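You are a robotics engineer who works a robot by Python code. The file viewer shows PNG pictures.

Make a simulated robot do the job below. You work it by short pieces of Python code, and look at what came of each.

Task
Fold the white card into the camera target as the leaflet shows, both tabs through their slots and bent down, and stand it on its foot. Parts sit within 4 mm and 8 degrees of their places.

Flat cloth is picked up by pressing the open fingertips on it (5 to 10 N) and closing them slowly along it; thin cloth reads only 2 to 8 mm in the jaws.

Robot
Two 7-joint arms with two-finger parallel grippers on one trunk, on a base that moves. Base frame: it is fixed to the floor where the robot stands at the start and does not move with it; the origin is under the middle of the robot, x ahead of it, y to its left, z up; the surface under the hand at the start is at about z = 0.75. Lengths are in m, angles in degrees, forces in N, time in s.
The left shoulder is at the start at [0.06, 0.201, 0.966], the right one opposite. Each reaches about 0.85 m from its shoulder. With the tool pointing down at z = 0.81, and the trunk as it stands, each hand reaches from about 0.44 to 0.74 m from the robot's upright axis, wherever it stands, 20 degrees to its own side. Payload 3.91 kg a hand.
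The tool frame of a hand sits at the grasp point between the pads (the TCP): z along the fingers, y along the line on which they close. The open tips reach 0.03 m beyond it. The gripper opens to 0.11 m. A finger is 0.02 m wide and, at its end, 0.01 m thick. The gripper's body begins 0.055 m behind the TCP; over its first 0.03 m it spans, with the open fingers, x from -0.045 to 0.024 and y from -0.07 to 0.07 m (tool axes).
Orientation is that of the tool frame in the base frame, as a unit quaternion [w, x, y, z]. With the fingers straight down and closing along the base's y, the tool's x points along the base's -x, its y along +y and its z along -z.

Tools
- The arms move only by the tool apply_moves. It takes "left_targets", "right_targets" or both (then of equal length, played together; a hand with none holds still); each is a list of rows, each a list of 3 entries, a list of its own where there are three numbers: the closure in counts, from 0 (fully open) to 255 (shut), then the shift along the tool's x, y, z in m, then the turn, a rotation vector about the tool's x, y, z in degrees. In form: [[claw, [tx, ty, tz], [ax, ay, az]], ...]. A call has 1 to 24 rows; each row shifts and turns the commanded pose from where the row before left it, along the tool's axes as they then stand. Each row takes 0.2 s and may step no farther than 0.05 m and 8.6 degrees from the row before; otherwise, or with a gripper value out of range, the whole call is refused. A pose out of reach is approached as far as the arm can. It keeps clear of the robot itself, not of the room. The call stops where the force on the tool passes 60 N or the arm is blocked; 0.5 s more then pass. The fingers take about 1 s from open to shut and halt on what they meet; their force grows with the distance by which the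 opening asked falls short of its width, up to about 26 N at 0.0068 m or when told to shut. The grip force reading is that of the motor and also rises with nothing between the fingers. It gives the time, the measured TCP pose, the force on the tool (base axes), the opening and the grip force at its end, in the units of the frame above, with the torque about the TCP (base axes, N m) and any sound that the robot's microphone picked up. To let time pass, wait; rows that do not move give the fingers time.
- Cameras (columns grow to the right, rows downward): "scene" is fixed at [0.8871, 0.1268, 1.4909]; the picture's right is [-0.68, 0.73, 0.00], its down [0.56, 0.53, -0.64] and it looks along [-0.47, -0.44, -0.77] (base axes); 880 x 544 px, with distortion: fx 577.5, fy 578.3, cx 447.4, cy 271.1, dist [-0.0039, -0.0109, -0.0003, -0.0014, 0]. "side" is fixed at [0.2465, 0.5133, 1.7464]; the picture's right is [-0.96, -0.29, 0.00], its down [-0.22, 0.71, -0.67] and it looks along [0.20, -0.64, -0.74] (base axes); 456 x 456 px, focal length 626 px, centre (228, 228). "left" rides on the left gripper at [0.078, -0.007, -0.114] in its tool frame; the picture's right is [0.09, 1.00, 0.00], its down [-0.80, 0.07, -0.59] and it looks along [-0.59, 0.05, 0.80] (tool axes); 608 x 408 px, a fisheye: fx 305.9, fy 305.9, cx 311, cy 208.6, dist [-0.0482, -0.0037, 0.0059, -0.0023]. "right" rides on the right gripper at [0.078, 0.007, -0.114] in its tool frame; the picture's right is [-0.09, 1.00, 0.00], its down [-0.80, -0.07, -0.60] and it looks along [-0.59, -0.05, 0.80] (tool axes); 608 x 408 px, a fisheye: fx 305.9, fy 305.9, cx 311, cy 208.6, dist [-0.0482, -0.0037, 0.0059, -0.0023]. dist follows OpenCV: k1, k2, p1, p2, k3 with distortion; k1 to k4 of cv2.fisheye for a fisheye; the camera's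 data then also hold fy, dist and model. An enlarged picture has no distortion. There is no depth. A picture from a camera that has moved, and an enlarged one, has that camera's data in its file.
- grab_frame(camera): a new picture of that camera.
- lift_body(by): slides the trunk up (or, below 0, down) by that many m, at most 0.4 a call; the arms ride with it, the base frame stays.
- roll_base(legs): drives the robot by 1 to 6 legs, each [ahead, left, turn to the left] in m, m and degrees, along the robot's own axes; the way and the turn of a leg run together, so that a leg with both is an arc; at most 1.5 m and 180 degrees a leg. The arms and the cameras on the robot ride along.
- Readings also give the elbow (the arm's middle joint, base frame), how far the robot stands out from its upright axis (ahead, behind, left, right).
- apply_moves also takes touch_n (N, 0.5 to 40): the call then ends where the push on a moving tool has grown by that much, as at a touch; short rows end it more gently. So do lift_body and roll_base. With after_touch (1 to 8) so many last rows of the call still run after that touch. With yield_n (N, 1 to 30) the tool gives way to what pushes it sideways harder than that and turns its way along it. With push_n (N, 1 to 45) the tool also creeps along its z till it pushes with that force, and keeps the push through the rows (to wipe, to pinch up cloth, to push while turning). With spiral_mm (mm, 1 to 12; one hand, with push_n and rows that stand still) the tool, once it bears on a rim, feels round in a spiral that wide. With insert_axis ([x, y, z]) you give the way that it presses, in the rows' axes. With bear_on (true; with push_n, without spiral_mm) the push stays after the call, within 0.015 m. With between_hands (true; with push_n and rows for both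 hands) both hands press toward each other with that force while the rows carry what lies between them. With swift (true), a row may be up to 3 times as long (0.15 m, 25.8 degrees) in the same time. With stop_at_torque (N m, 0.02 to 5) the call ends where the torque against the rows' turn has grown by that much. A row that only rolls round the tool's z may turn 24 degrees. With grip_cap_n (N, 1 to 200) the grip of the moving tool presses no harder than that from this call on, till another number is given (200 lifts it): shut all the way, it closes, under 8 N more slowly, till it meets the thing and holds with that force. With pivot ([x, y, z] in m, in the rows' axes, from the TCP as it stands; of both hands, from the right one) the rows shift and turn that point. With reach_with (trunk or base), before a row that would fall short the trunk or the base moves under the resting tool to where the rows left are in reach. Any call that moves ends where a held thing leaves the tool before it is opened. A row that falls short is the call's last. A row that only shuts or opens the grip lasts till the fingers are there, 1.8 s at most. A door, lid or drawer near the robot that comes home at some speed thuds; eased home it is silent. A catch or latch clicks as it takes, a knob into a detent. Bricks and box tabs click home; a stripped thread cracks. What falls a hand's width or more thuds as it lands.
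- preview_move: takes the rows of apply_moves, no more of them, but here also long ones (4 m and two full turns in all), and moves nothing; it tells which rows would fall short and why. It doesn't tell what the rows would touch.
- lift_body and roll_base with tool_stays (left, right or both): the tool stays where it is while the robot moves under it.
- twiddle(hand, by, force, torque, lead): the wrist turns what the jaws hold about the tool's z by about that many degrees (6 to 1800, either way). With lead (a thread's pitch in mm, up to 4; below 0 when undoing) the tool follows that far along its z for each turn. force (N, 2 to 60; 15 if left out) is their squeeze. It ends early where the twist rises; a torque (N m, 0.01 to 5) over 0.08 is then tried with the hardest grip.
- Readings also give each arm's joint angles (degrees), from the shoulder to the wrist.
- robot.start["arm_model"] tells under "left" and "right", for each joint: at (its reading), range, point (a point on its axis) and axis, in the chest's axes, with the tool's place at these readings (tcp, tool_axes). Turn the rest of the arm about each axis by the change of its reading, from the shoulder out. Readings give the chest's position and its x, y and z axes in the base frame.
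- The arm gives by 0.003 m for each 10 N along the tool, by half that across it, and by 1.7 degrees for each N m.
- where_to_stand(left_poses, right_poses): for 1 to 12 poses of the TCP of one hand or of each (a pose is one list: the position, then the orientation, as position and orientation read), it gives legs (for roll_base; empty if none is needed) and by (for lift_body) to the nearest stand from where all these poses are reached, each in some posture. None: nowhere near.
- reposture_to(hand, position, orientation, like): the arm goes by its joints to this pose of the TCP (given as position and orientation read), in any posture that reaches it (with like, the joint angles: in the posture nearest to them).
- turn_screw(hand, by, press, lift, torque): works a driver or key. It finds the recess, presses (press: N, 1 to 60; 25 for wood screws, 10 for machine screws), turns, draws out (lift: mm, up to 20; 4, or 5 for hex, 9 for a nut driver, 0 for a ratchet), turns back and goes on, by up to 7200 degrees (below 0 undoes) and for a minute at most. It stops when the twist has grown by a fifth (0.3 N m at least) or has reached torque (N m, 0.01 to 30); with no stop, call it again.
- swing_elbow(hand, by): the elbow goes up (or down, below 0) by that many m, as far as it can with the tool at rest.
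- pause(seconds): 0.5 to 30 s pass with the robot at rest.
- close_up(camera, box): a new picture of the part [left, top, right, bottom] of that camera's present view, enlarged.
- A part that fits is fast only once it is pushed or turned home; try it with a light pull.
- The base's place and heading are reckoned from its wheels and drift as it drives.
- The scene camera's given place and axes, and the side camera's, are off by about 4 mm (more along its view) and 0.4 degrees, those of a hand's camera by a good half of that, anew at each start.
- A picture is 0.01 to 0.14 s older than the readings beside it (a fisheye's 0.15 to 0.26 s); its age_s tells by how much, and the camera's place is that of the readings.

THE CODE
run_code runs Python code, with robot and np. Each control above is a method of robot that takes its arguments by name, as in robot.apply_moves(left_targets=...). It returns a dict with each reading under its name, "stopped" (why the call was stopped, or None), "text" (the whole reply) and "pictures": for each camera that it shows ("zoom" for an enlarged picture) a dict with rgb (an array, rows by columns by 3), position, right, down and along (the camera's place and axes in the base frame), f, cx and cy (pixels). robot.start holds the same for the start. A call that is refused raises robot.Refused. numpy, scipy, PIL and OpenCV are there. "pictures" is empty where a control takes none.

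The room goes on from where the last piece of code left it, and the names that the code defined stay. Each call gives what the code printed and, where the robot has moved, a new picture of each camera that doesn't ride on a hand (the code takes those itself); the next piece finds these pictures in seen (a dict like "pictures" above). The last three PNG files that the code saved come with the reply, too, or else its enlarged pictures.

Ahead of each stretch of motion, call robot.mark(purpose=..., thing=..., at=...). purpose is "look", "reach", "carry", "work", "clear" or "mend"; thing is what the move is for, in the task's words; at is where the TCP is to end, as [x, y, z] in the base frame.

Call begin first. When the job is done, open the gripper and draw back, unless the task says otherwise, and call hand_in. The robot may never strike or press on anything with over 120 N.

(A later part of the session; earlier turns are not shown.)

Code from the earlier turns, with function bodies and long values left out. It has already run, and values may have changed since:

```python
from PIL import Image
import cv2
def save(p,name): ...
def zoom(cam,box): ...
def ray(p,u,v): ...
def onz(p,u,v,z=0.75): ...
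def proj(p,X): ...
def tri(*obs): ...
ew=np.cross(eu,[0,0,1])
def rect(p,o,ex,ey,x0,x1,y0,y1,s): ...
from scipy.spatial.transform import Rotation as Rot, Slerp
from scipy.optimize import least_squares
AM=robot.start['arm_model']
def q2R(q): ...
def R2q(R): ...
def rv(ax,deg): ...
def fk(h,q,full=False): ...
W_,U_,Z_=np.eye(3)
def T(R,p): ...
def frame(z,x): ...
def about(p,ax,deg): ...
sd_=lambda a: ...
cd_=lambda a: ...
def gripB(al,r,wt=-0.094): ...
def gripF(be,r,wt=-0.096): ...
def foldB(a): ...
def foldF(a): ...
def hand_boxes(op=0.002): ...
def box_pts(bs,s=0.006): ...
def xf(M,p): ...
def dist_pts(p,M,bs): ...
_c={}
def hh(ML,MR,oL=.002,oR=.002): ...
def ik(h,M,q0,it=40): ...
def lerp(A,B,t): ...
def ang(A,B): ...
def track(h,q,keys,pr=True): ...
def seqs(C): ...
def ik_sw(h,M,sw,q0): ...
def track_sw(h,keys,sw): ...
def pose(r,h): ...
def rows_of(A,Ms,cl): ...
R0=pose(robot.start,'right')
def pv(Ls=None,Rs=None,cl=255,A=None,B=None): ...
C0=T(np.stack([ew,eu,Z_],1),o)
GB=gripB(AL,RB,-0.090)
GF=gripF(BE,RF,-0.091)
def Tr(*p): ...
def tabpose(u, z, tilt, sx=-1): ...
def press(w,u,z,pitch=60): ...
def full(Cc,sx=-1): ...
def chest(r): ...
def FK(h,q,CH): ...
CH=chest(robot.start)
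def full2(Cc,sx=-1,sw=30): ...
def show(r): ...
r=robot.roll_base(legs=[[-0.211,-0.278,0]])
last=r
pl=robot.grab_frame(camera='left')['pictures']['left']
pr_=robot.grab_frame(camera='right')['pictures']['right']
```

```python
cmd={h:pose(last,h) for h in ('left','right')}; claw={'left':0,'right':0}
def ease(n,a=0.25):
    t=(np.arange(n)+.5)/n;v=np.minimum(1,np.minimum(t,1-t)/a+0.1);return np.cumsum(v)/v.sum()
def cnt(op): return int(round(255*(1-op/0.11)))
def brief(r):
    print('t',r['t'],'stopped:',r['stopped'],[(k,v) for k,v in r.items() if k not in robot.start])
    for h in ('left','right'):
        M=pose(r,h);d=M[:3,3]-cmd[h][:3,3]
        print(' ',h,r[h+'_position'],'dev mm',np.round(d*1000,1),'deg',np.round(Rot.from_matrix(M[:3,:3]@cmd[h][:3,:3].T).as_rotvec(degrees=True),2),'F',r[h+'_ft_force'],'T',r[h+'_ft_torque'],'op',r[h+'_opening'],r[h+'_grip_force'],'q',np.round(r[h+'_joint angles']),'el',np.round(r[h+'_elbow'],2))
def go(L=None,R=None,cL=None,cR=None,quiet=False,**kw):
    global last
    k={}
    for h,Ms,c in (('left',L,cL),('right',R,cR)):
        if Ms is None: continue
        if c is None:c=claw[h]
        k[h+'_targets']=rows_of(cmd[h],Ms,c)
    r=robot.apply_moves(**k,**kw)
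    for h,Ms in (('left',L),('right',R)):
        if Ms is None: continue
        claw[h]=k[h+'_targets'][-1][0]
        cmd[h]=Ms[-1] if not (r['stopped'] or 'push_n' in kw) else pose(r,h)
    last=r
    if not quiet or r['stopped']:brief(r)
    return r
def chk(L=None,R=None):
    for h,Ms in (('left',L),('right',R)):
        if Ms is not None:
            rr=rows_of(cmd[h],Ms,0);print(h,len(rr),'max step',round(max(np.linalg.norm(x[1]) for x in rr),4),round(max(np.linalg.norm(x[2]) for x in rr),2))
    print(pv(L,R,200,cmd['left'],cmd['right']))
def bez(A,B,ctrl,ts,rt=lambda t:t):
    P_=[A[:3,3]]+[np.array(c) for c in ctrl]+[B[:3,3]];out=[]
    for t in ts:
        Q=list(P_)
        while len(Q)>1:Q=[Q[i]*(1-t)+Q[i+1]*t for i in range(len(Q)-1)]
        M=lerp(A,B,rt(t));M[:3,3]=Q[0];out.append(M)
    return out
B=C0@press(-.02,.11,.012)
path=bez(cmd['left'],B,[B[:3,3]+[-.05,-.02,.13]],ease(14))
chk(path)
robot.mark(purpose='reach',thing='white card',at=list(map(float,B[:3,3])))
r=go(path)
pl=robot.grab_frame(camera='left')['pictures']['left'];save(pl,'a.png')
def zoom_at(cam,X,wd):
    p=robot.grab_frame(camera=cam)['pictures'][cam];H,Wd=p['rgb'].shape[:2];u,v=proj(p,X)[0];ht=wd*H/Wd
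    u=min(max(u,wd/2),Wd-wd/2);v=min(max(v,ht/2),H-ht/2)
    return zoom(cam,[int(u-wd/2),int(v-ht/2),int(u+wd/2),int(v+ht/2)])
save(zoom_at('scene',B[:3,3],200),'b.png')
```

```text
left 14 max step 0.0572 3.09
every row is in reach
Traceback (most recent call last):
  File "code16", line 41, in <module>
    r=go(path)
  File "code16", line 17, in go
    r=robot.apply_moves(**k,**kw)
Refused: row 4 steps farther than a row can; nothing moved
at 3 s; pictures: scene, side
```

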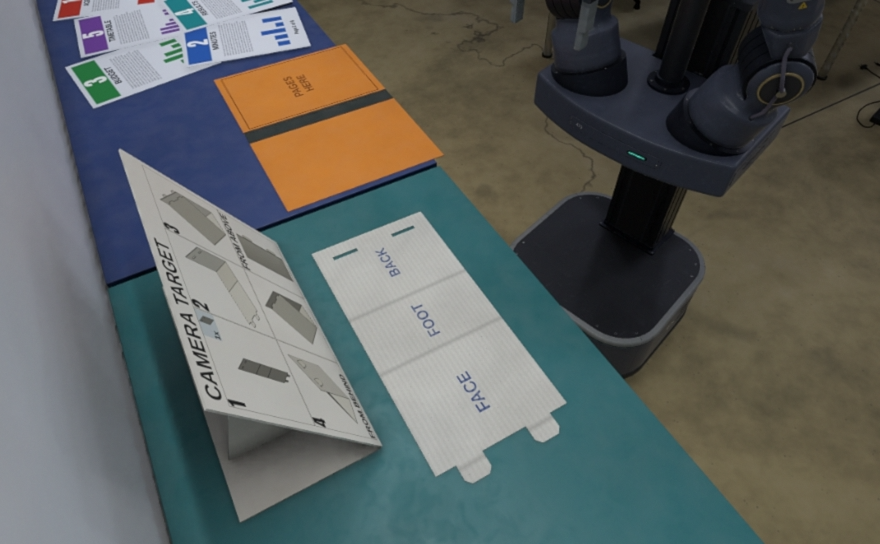

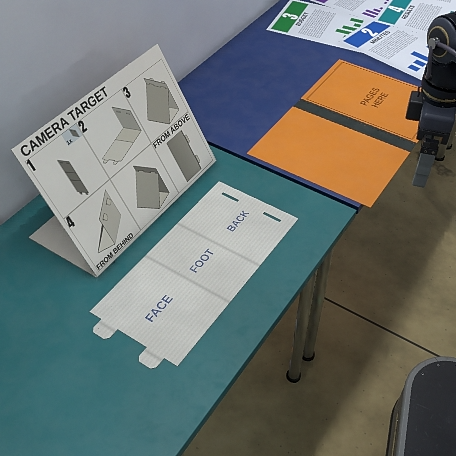

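```python
def grab(cam): return robot.grab_frame(camera=cam)['pictures'][cam]
def zoom_at(cam,X,wd):
    p=grab(cam);H,Wd=p['rgb'].shape[:2];u,v=proj(p,X)[0];ht=wd*H/Wd
    u=min(max(u,wd/2),Wd-wd/2);v=min(max(v,ht/2),H-ht/2)
    return zoom(cam,[int(u-wd/2),int(v-ht/2),int(u+wd/2),int(v+ht/2)])
path=bez(cmd['left'],B,[B[:3,3]+[-.05,-.02,.13]],ease(18))
r=go(path)
pl=grab('left');save(pl,'a.png')
za=zoom_at('scene',B[:3,3],200);save(za,'b.png')
zb=zoom_at('side',B[:3,3],110);save(zb,'c.png')
```

```text
t 7.0 stopped: None [("left joints allow a turn about the tool's z of", [190.0, -210.0])]
  left [0.5241, -0.1882, 0.7941] dev mm [-1.1  0.3  0.1] deg [0.01 0.35 0.16] F [0.4, -0.3, -1.0] T [-0.03, -0.02, -0.01] op 0.1099 0.1 q [-10.  66.  -5.  55. -17.  33.  -1.] el [ 0.16 -0.08  1.12]
  right [0.1037, -0.6868, 1.0221] dev mm [-1.   1.8  0.2] deg [0. 0. 0.] F [0.3, -0.2, 0.5] T [-0.03, 0.0, -0.01] op 0.1102 0.1 q [  7.  -7. -14. 100. -21.  80. -19.] el [-0.19 -0.59  1.28]
at 7 s; pictures: scene, side, a.png, b.png, c.png
```

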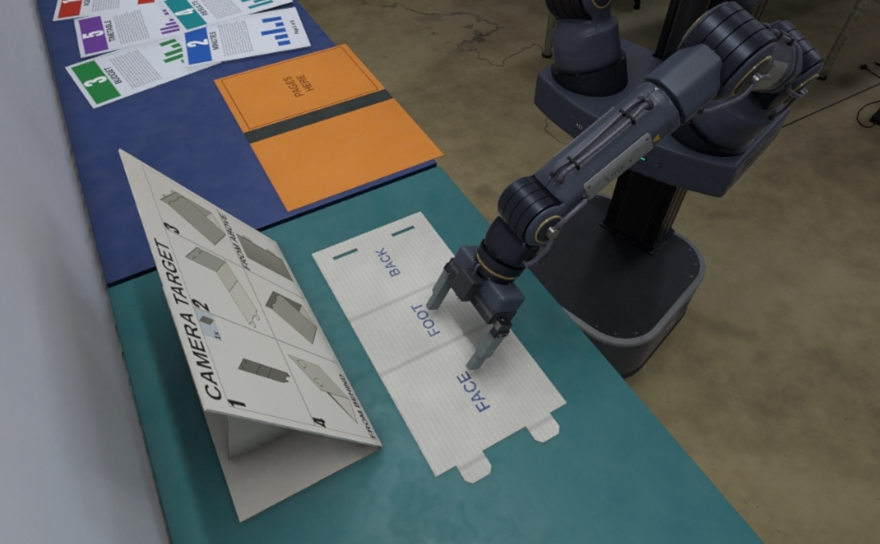

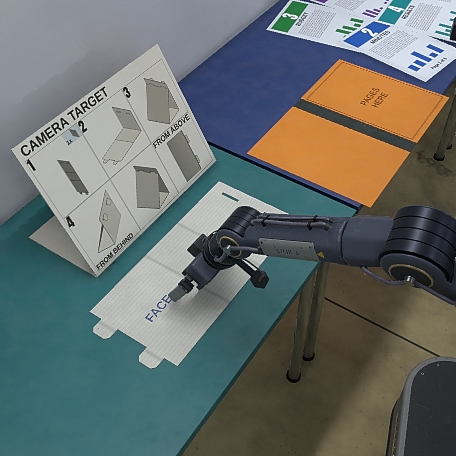

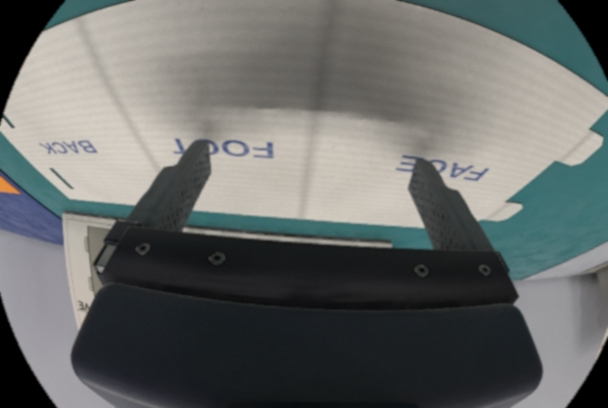

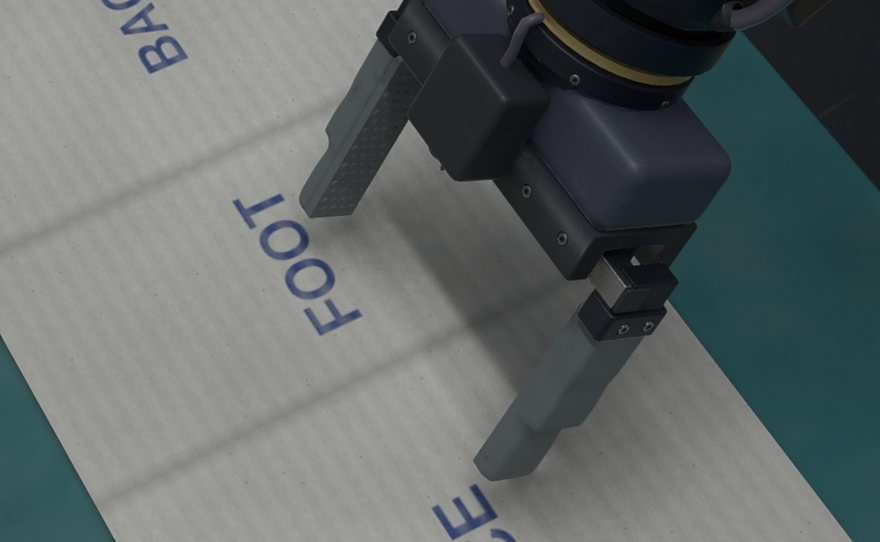

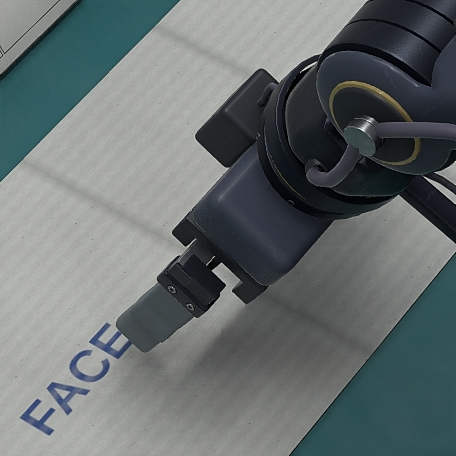

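```python
def seg(im,p,a,b,col,n=8):
    uv=proj(p,np.linspace(a,b,n))
    if np.abs(uv).max()<1e4: cv2.polylines(im,[np.round(uv*16).astype(np.int32)],False,col,1,cv2.LINE_AA,4)
def up(p,s=2):
    q=dict(p);q['rgb']=cv2.resize(p['rgb'],None,fx=s,fy=s,interpolation=cv2.INTER_CUBIC)
    q['f']=p['f']*s;q['cx']=(p['cx']+.5)*s-.5;q['cy']=(p['cy']+.5)*s-.5
    if 'fy' in p:q['fy']=p['fy']*s
    return q
def draw_hand(p,M,op,im=None,col=(255,255,0)):
    im=p['rgb'].copy() if im is None else im
    for lo,hi in hand_boxes(op):
        c=np.array([[ (lo,hi)[i][0],(lo,hi)[j][1],(lo,hi)[k][2]] for i in (0,1) for j in (0,1) for k in (0,1)]);c=xf(M,c)
        for a in range(8):
            for b in (1,2,4):
                if not a&b: seg(im,p,c[a],c[a|b],col)
    return im
ML=pose(last,'left')
zc=up(zoom_at('side',xf(ML,[0.03,0,-.1]),130))
Image.fromarray(np.hstack([zc['rgb'],draw_hand(zc,ML,.11)])).save('a.png')
Image.fromarray(draw_hand(up(za),ML,.11)).save('b.png')
print(last['chest position'],last['chest axes'],last['robot x, y, heading'])
```

```text
[-0.2043, -0.2755, 0.9654] [[1.0, -0.0012, -0.0019], [0.0012, 1.0, 0.0007], [0.0019, -0.0007, 1.0]] [-0.2061, -0.2733, 0.0]
at 7 s; pictures: a.png, b.png
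```

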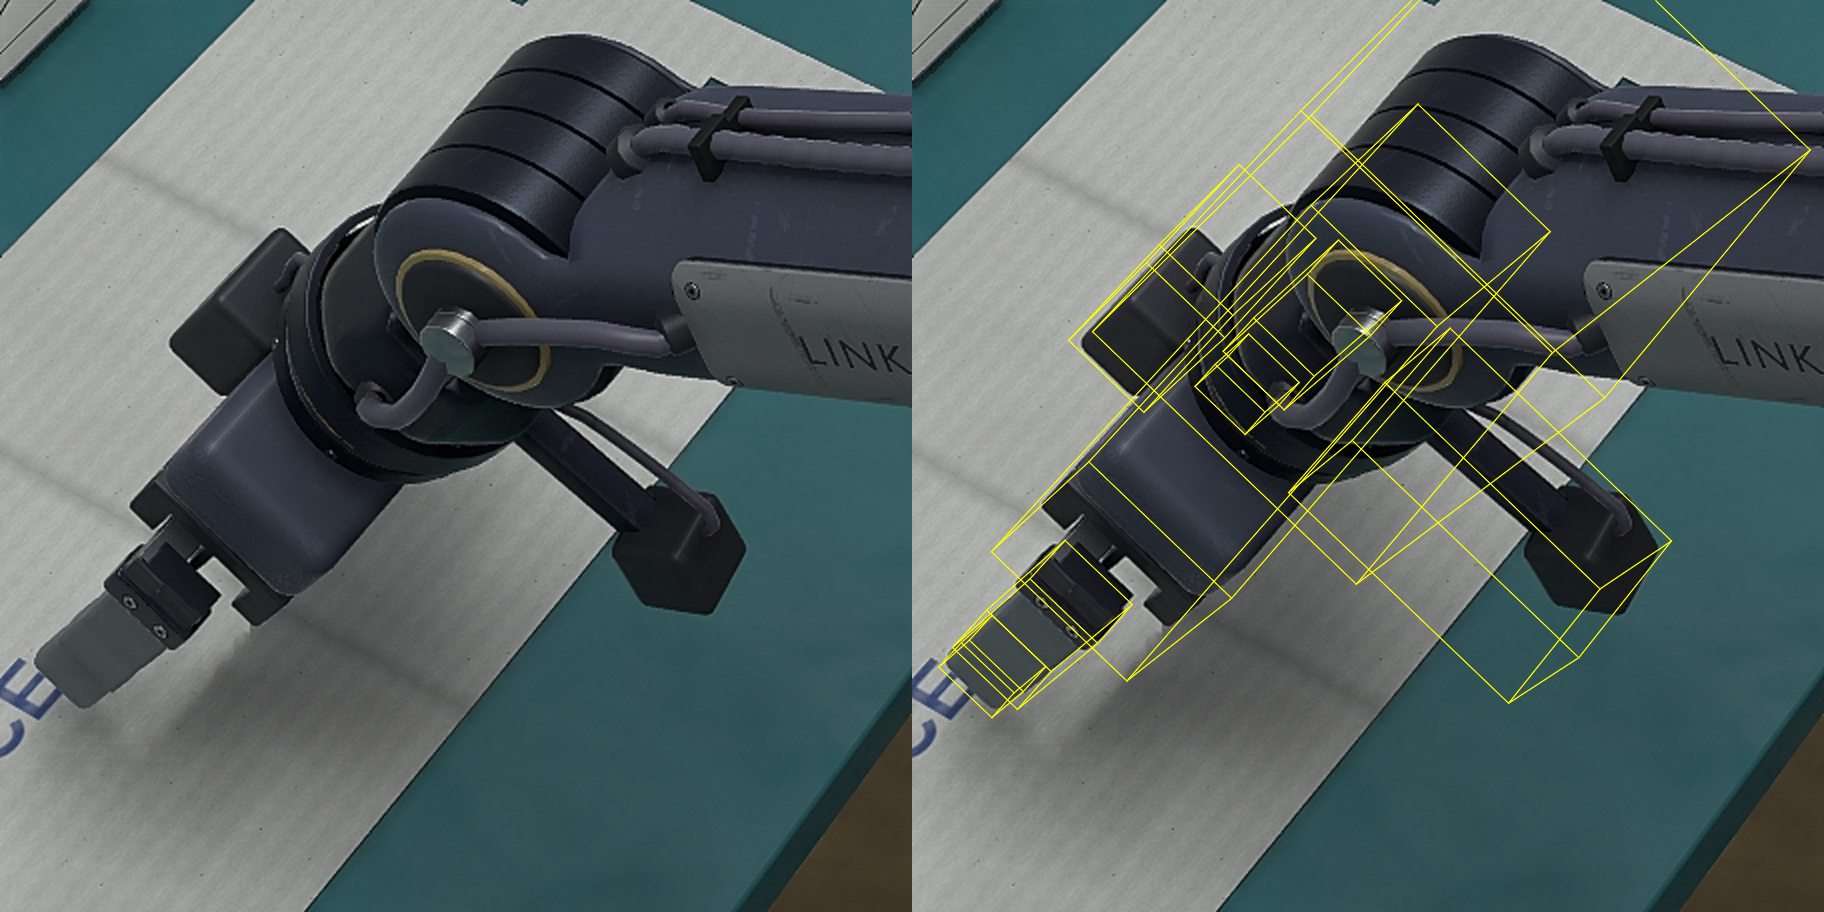

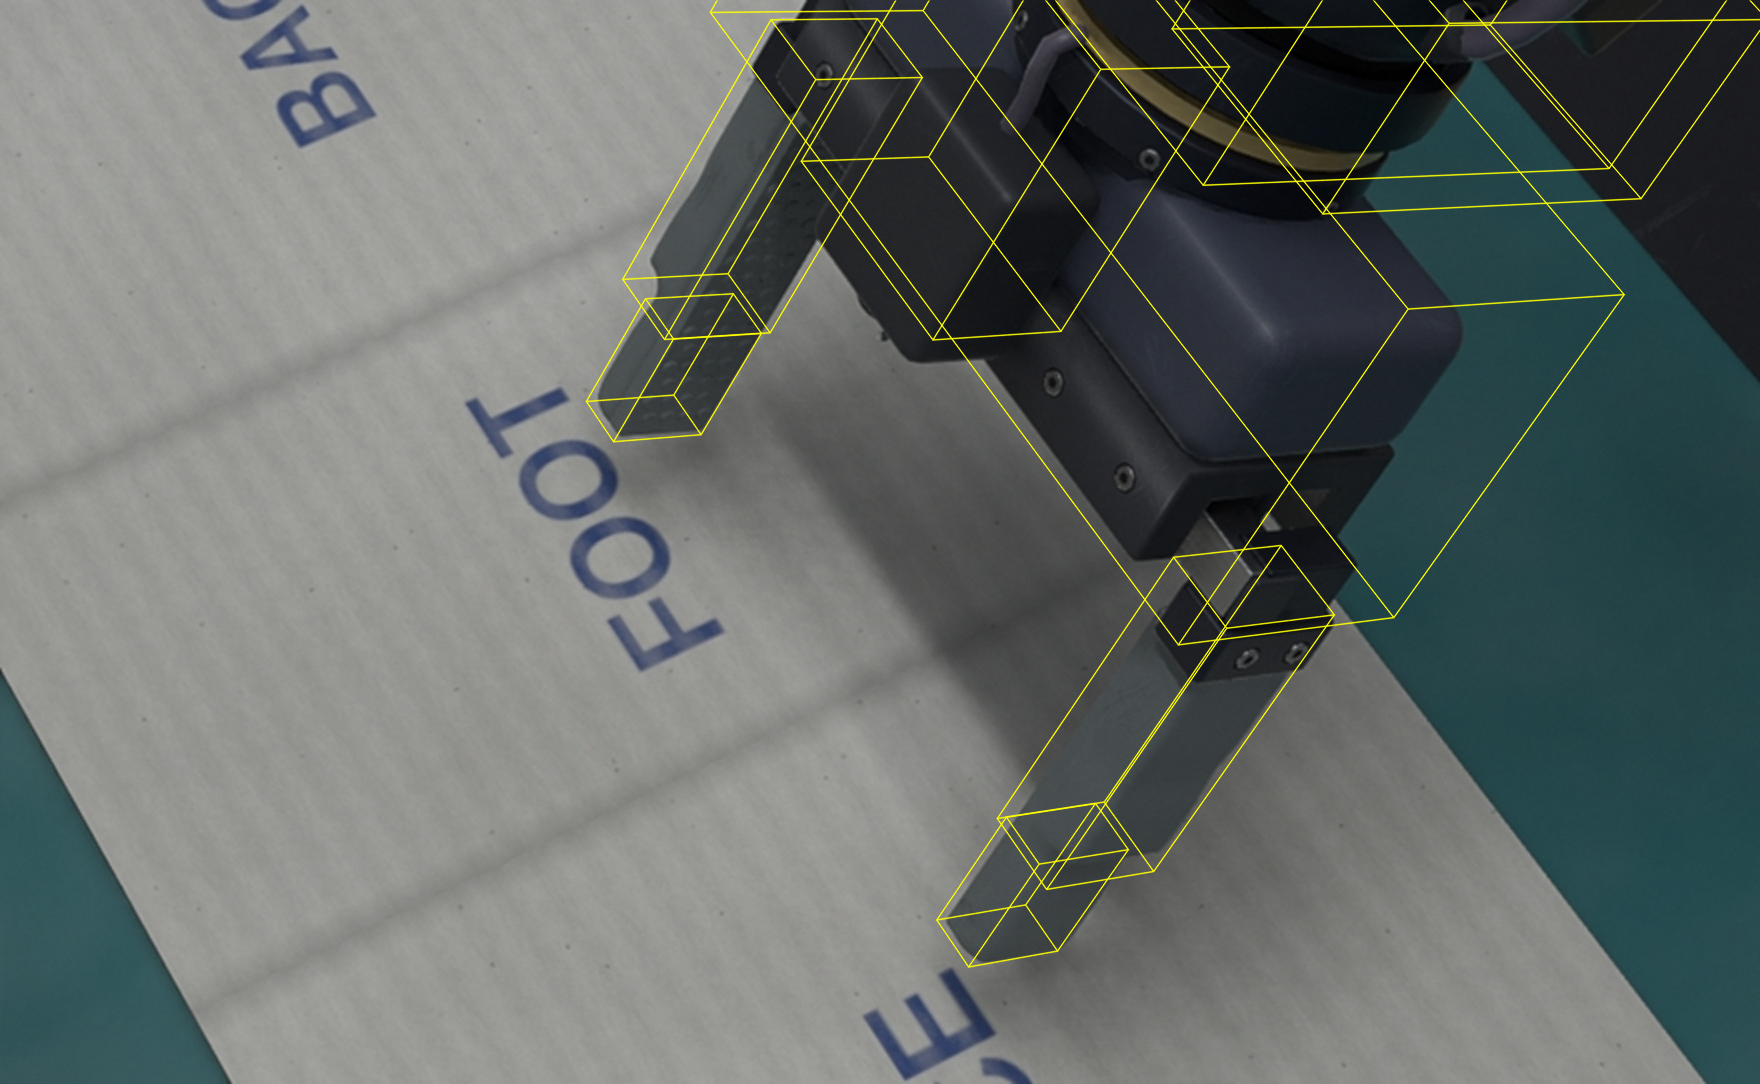

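```python
def hand_boxes(op=0.002):
    h=op/2
    return [((-.023,-.057,-.125),(.023,.057,-.058)),((-.046,-.018,-.11),(-.02,.018,-.06)),((0.02,-.012,-.135),(.075,.012,-.11)),((0.068,-.02,-.142),(.102,.02,-.105)),
      ((-.04,-.04,-.17),(.04,.04,-.11)),((-.05,-.05,-.25),(.05,.05,-.17)),
      ((-.01,h,0.005),(.01,h+.01,.03)),((-.01,-h-.01,0.005),(.01,-h,.03)),((-.012,h,-.08),(.012,h+.016,.005)),((-.012,-h-.016,-.08),(.012,-h,.005))]
_c.clear()
A=cmd['left']
robot.mark(purpose='reach',thing='white card',at=list(map(float,A[:3,3]-[0,0,.012])))
r=go([Tr(0,0,-d)@A for d in (.004,.007,.009,.010,.011,.012,.013,.014,.015,.016,.017,.018)],touch_n=3.5)
print(r['text'])
ML=pose(r,'left');print(xf(ML,[[.01,.06,.03],[.01,-.06,.03]]))
za=zoom_at('scene',ML[:3,3],200);save(za,'b.png')
```

```text
t 9.3 stopped: stopped in row 9 (left hand): the force on the tool changed by as much as was asked; the commanded pose now lies on the row's line, as far along as the tool got [("left joints allow a turn about the tool's z of", [190.0, -210.0]), ('stopped in row 9 (left hand)', "the force on the tool changed by as much as was asked; the commanded pose now lies on the row's line, as far along as the tool got")]
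  left [0.5238, -0.1878, 0.7829] dev mm [0. 0. 0.] deg [0. 0. 0.] F [0.3, 0.2, -0.7] T [0.03, 0.05, -0.02] op 0.1099 0.1 q [-10.  67.  -5.  54. -17.  32.  -1.] el [ 0.16 -0.08  1.1 ]
  right [0.1039, -0.6868, 1.022] dev mm [-0.8  1.8  0.1] deg [0. 0. 0.] F [0.4, 0.4, -0.3] T [0.01, -0.01, 0.0] op 0.1102 0.0 q [  7.  -7. -14. 100. -21.  80. -19.] el [-0.19 -0.59  1.28]
t: 9.3
left_position: [0.5238, -0.1878, 0.7829]
left_orientation: [0.255, 0.145, 0.955, -0.039]
left_ft_force: [0.3, 0.2, -0.7]
left_ft_torque: [0.03, 0.05, -0.02]
left_opening: 0.1099
left_grip_force: 0.1
left_joint angles: [-9.6, 67.2, -4.7, 54.5, -16.9, 32.3, -1.2]
left_elbow: [0.1597, -0.0765, 1.1047]
right_position: [0.1039, -0.6868, 1.022]
right_orientation: [-0.001, 0.001, 1.0, 0.001]
right_ft_force: [0.4, 0.4, -0.3]
right_ft_torque: [0.01, -0.01, 0.0]
right_opening: 0.1102
right_grip_force: 0.0
right_joint angles: [7.0, -7.0, -14.5, 100.0, -20.6, 79.9, -19.0]
right_elbow: [-0.1862, -0.5864, 1.2825]
left joints allow a turn about the tool's z of: [190.0, -210.0]
trunk travel left (down, up): [-0.41, 0.18]
robot x, y, heading: [-0.2061, -0.2733, 0.0]
stands out: [0.772, 0.287, 0.287, 0.483]
chest position: [-0.2043, -0.2756, 0.9654]
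chest axes: [[1.0, -0.0012, -0.0019], [0.0012, 1.0, 0.0007], [0.0019, -0.0007, 1.0]]
stopped in row 9 (left hand): the force on the tool changed by as much as was asked; the commanded pose now lies on the row's line, as far along as the tool got
[[ 0.5476 -0.1324  0.7519]
 [ 0.512  -0.247   0.7519]]
at 9 s; pictures: scene, side, b.png
```

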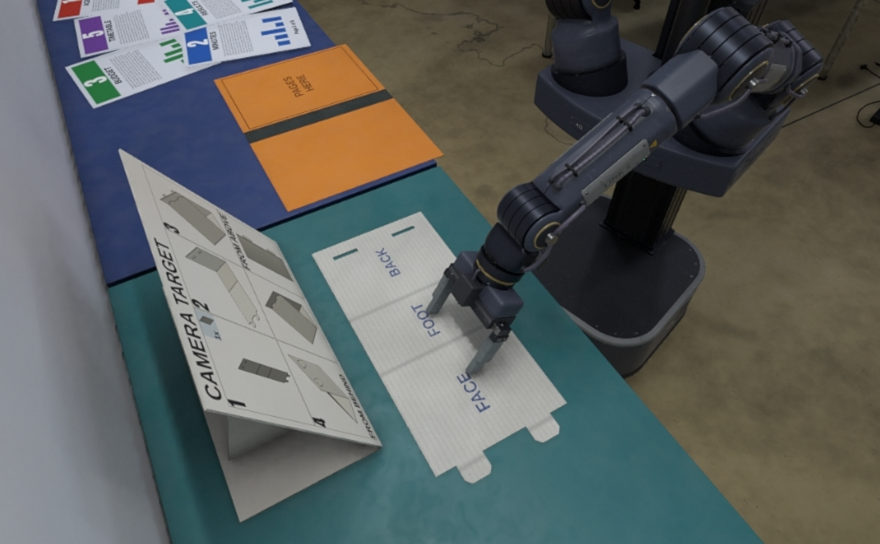

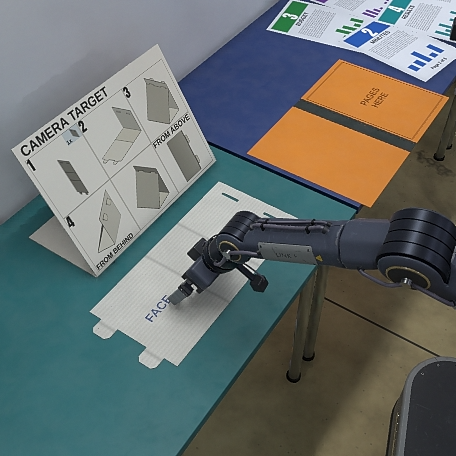

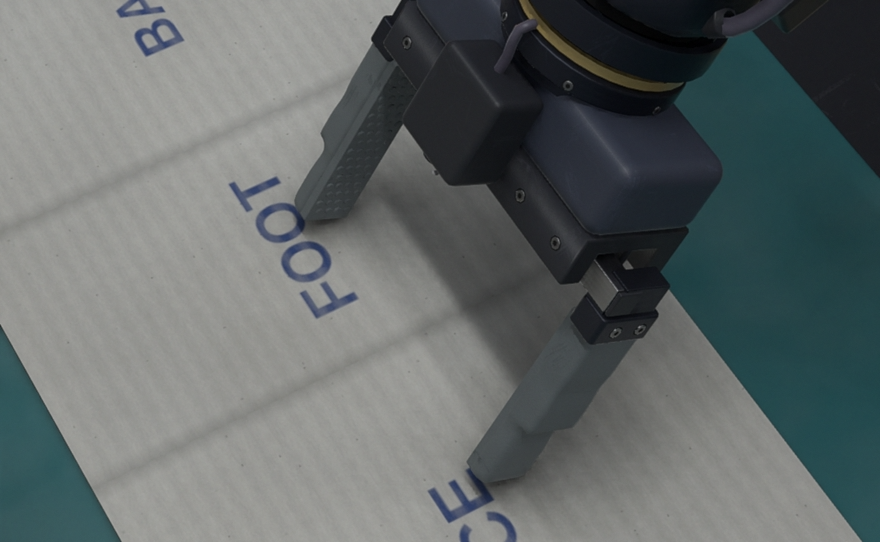

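```python
A=cmd['left']
robot.mark(purpose='carry',thing='white card',at=list(map(float,A[:3,3]-0.1455*ew)))
r=go([Tr(0,0,-.002)@A]*2)
print(xf(pose(r,'left'),[[.01,.06,.03],[.01,-.06,.03]]))
A=cmd['left']
if 2.5<r['left_ft_force'][2]<12:
    r=go([Tr(*(-0.1455*t*ew))@A for t in ease(12)],push_n=6,insert_axis=[float(x) for x in A[:3,:3].T@-Z_])
    ML=pose(r,'left');print(xf(ML,[[.01,.06,.03],[.01,-.06,.03]]))
save(grab('left'),'a.png')
```

```text
t 9.8 stopped: None [("left joints allow a turn about the tool's z of", [190.0, -210.0])]
  left [0.5235, -0.1874, 0.7828] dev mm [-0.3  0.4  1.9] deg [ 0.01 -0.11 -0.1 ] F [1.1, 1.8, 4.3] T [-0.03, 0.0, -0.03] op 0.1098 0.1 q [-10.  67.  -5.  55. -17.  32.  -1.] el [ 0.16 -0.08  1.1 ]
  right [0.1036, -0.6869, 1.0221] dev mm [-1.1  1.7  0.2] deg [0. 0. 0.] F [0.3, -0.7, 0.2] T [-0.01, 0.01, 0.0] op 0.1102 0.0 q [  7.  -7. -14. 100. -21.  80. -19.] el [-0.19 -0.59  1.28]
[[ 0.5475 -0.132   0.7518]
 [ 0.5116 -0.2465  0.7518]]
t 12.7 stopped: None [("left joints allow a turn about the tool's z of", [220.0, -250.0])]
  left [0.3859, -0.1453, 0.7821] dev mm [0. 0. 0.] deg [0. 0. 0.] F [1.7, -0.7, 4.5] T [-0.06, -0.11, 0.01] op 0.1099 0.1 q [-14.  48. -13.  96. -19.   9.   3.] el [ 0.1  -0.05  1.2 ]
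  right [0.1038, -0.6867, 1.0221] dev mm [-0.9  1.9  0.2] deg [0. 0. 0.] F [-1.2, -0.1, -0.7] T [0.04, -0.02, -0.03] op 0.1102 0.0 q [  7.  -7. -14. 100. -21.  80. -19.] el [-0.18 -0.58  1.28]
[[ 0.41   -0.09    0.7511]
 [ 0.3741 -0.2045  0.7512]]
at 13 s; pictures: scene, side, a.png
```

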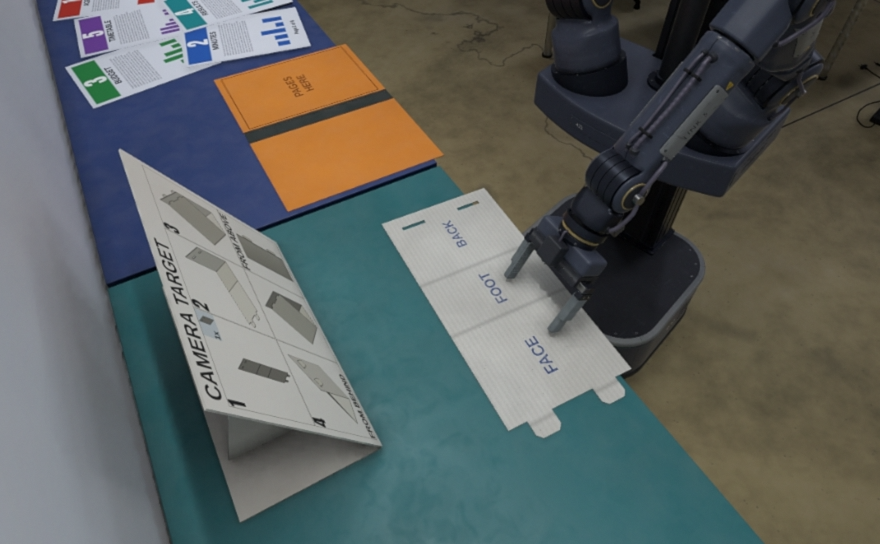

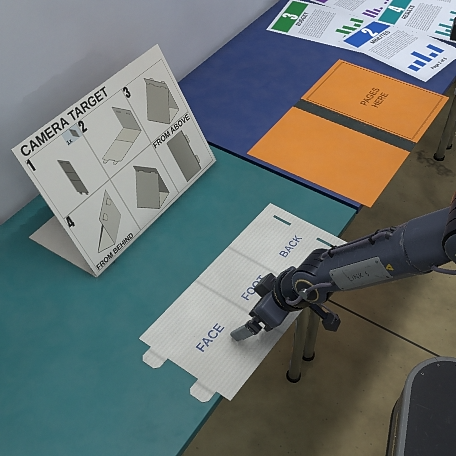

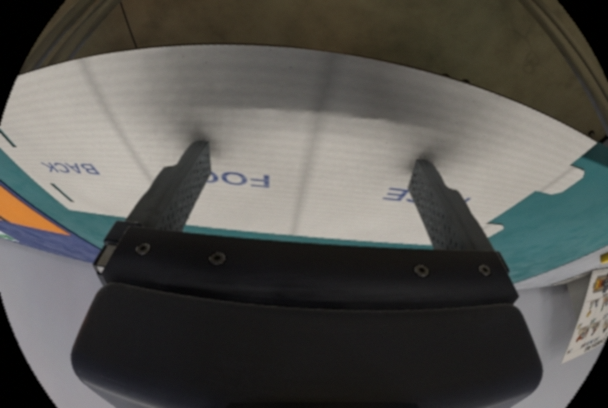

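```python
C1=Tr(*(-0.13*ew))@C0
z1=zoom_at('scene',xf(C1,[0,-.11,0]),160);z2=zoom_at('scene',xf(C1,[0,.26,0]),160);z3=zoom_at('scene',xf(C1,[0,.09,0]),190)
save(z1,'a.png');save(z2,'b.png');Image.fromarray(draw_hand(up(z3),ML,.11)).save('c.png')
```

```text
at 13 s; pictures: a.png, b.png, c.png
```

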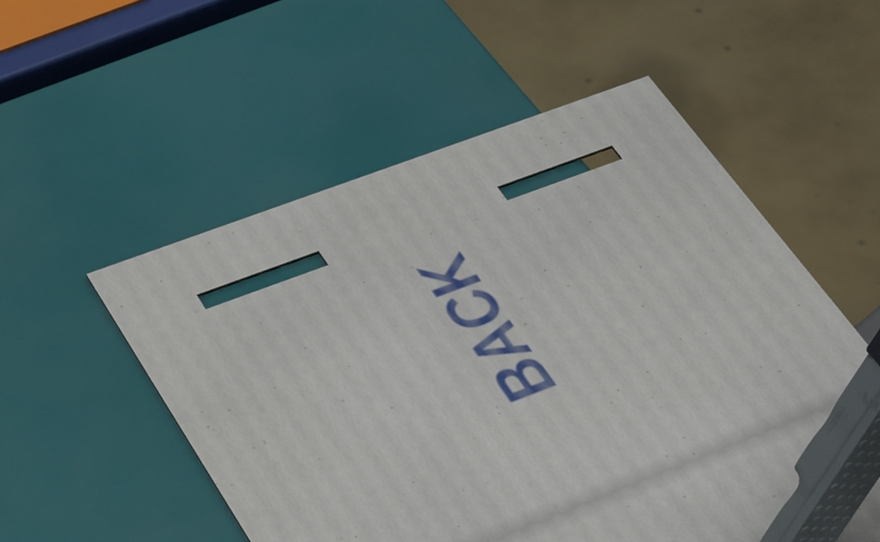

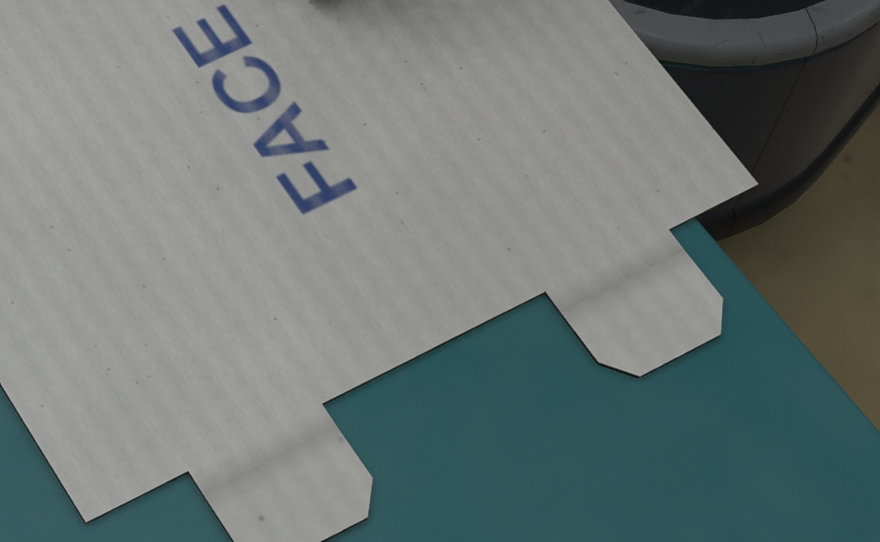

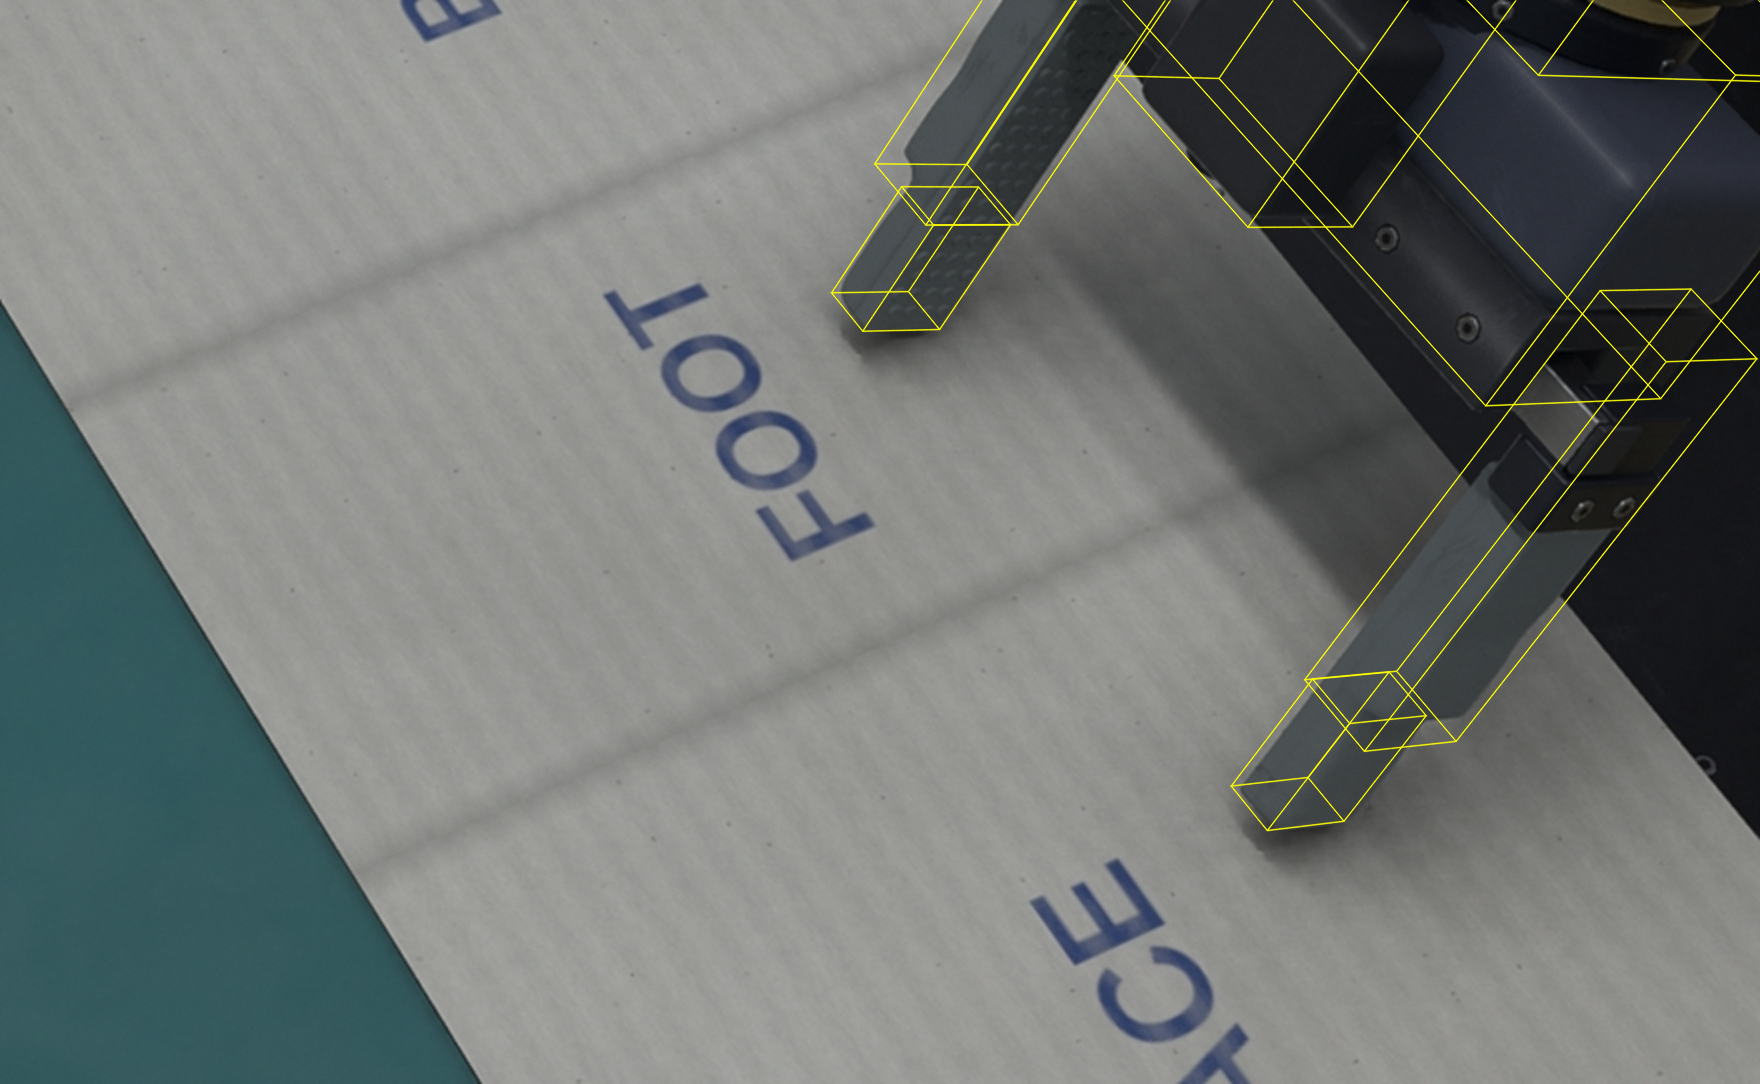

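```python
def fit2(obs,z=0.7515):
    X=np.array([onz(p,u,v,z)[:2] for p,u,v,_ in obs]);Y=np.array([m for *_,m in obs])/1000
    def f(x): return (Y@rv(Z_,x[2])[:2,:2].T+x[:2]-X).ravel()
    s=least_squares(f,[.4,-.26,-17]);print('fit',s.x,'res mm',np.round(s.fun*1000,1))
    return T(rv(Z_,s.x[2]),[s.x[0],s.x[1],z-0.00075])
C1=fit2([(z1,87,274,(105,-160)),(z1,649,76,(-105,-160)),(z2,86,522,(105,277)),(z2,758,184,(-105,277)),(z2,323,403,(35,277)),(z2,545,292,(-35,277)),(z3,35,205,(105,0)),(z3,181,439,(105,110))])
print(xf(np.linalg.inv(C0)@C1,[[-.105,-.06,0],[-.105,.11,0],[-.105,.166,0]])[:,0]+.1985, xf(np.linalg.inv(C0)@ML,[.01,0,.03])[0]+.1985)
A=cmd['left'];pc=xf(A,[.01,0,.03])
path=[Tr(*(-0.021*t*ew))@about(pc,Z_,2.2*t)@A for t in ease(7)]
robot.mark(purpose='carry',thing='white card',at=list(map(float,path[-1][:3,3])))
r=go(path,push_n=6,insert_axis=[float(x) for x in A[:3,:3].T@-Z_])
ML=pose(r,'left');print(xf(ML,[[.01,.06,.03],[.01,-.06,.03]]))
C1=Tr(*(-0.1455*ew))@C0
z1=zoom_at('scene',xf(C1,[0,-.11,0]),160);z2=zoom_at('scene',xf(C1,[0,.275,0]),160);z3=zoom_at('scene',xf(C1,[0,.09,0]),190)
save(z1,'a.png');save(z2,'b.png');Image.fromarray(draw_hand(up(z3),ML,.11)).save('c.png')
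```

```text
fit [  0.3956  -0.2644 -19.7854] res mm [ 0.2  0.3 -0.8 -0.2  0.3  0.1 -0.6  0.4  0.5  0.  -0.5  0.2  0.1 -0.4  0.9 -0.5]
[-0.0365 -0.0292 -0.0268] 0.032755886452352556
t 14.4 stopped: None [("left joints allow a turn about the tool's z of", [230.0, -250.0])]
  left [0.3658, -0.1383, 0.7823] dev mm [0. 0. 0.] deg [0. 0. 0.] F [1.7, -0.3, 3.9] T [-0.21, 0.01, 0.05] op 0.1098 0.1 q [-17.  46. -17. 101. -19.   6.   6.] el [ 0.09 -0.06  1.21]
  right [0.1037, -0.6867, 1.0221] dev mm [-1.   1.9  0.2] deg [0. 0. 0.] F [-0.2, -0.5, -0.4] T [-0.03, 0.0, 0.01] op 0.1102 0.1 q [  7.  -7. -14. 100. -21.  80. -19.] el [-0.18 -0.58  1.28]
[[ 0.3876 -0.0819  0.7516]
 [ 0.3564 -0.1978  0.7511]]
at 14 s; pictures: scene, side, a.png, b.png, c.png
```

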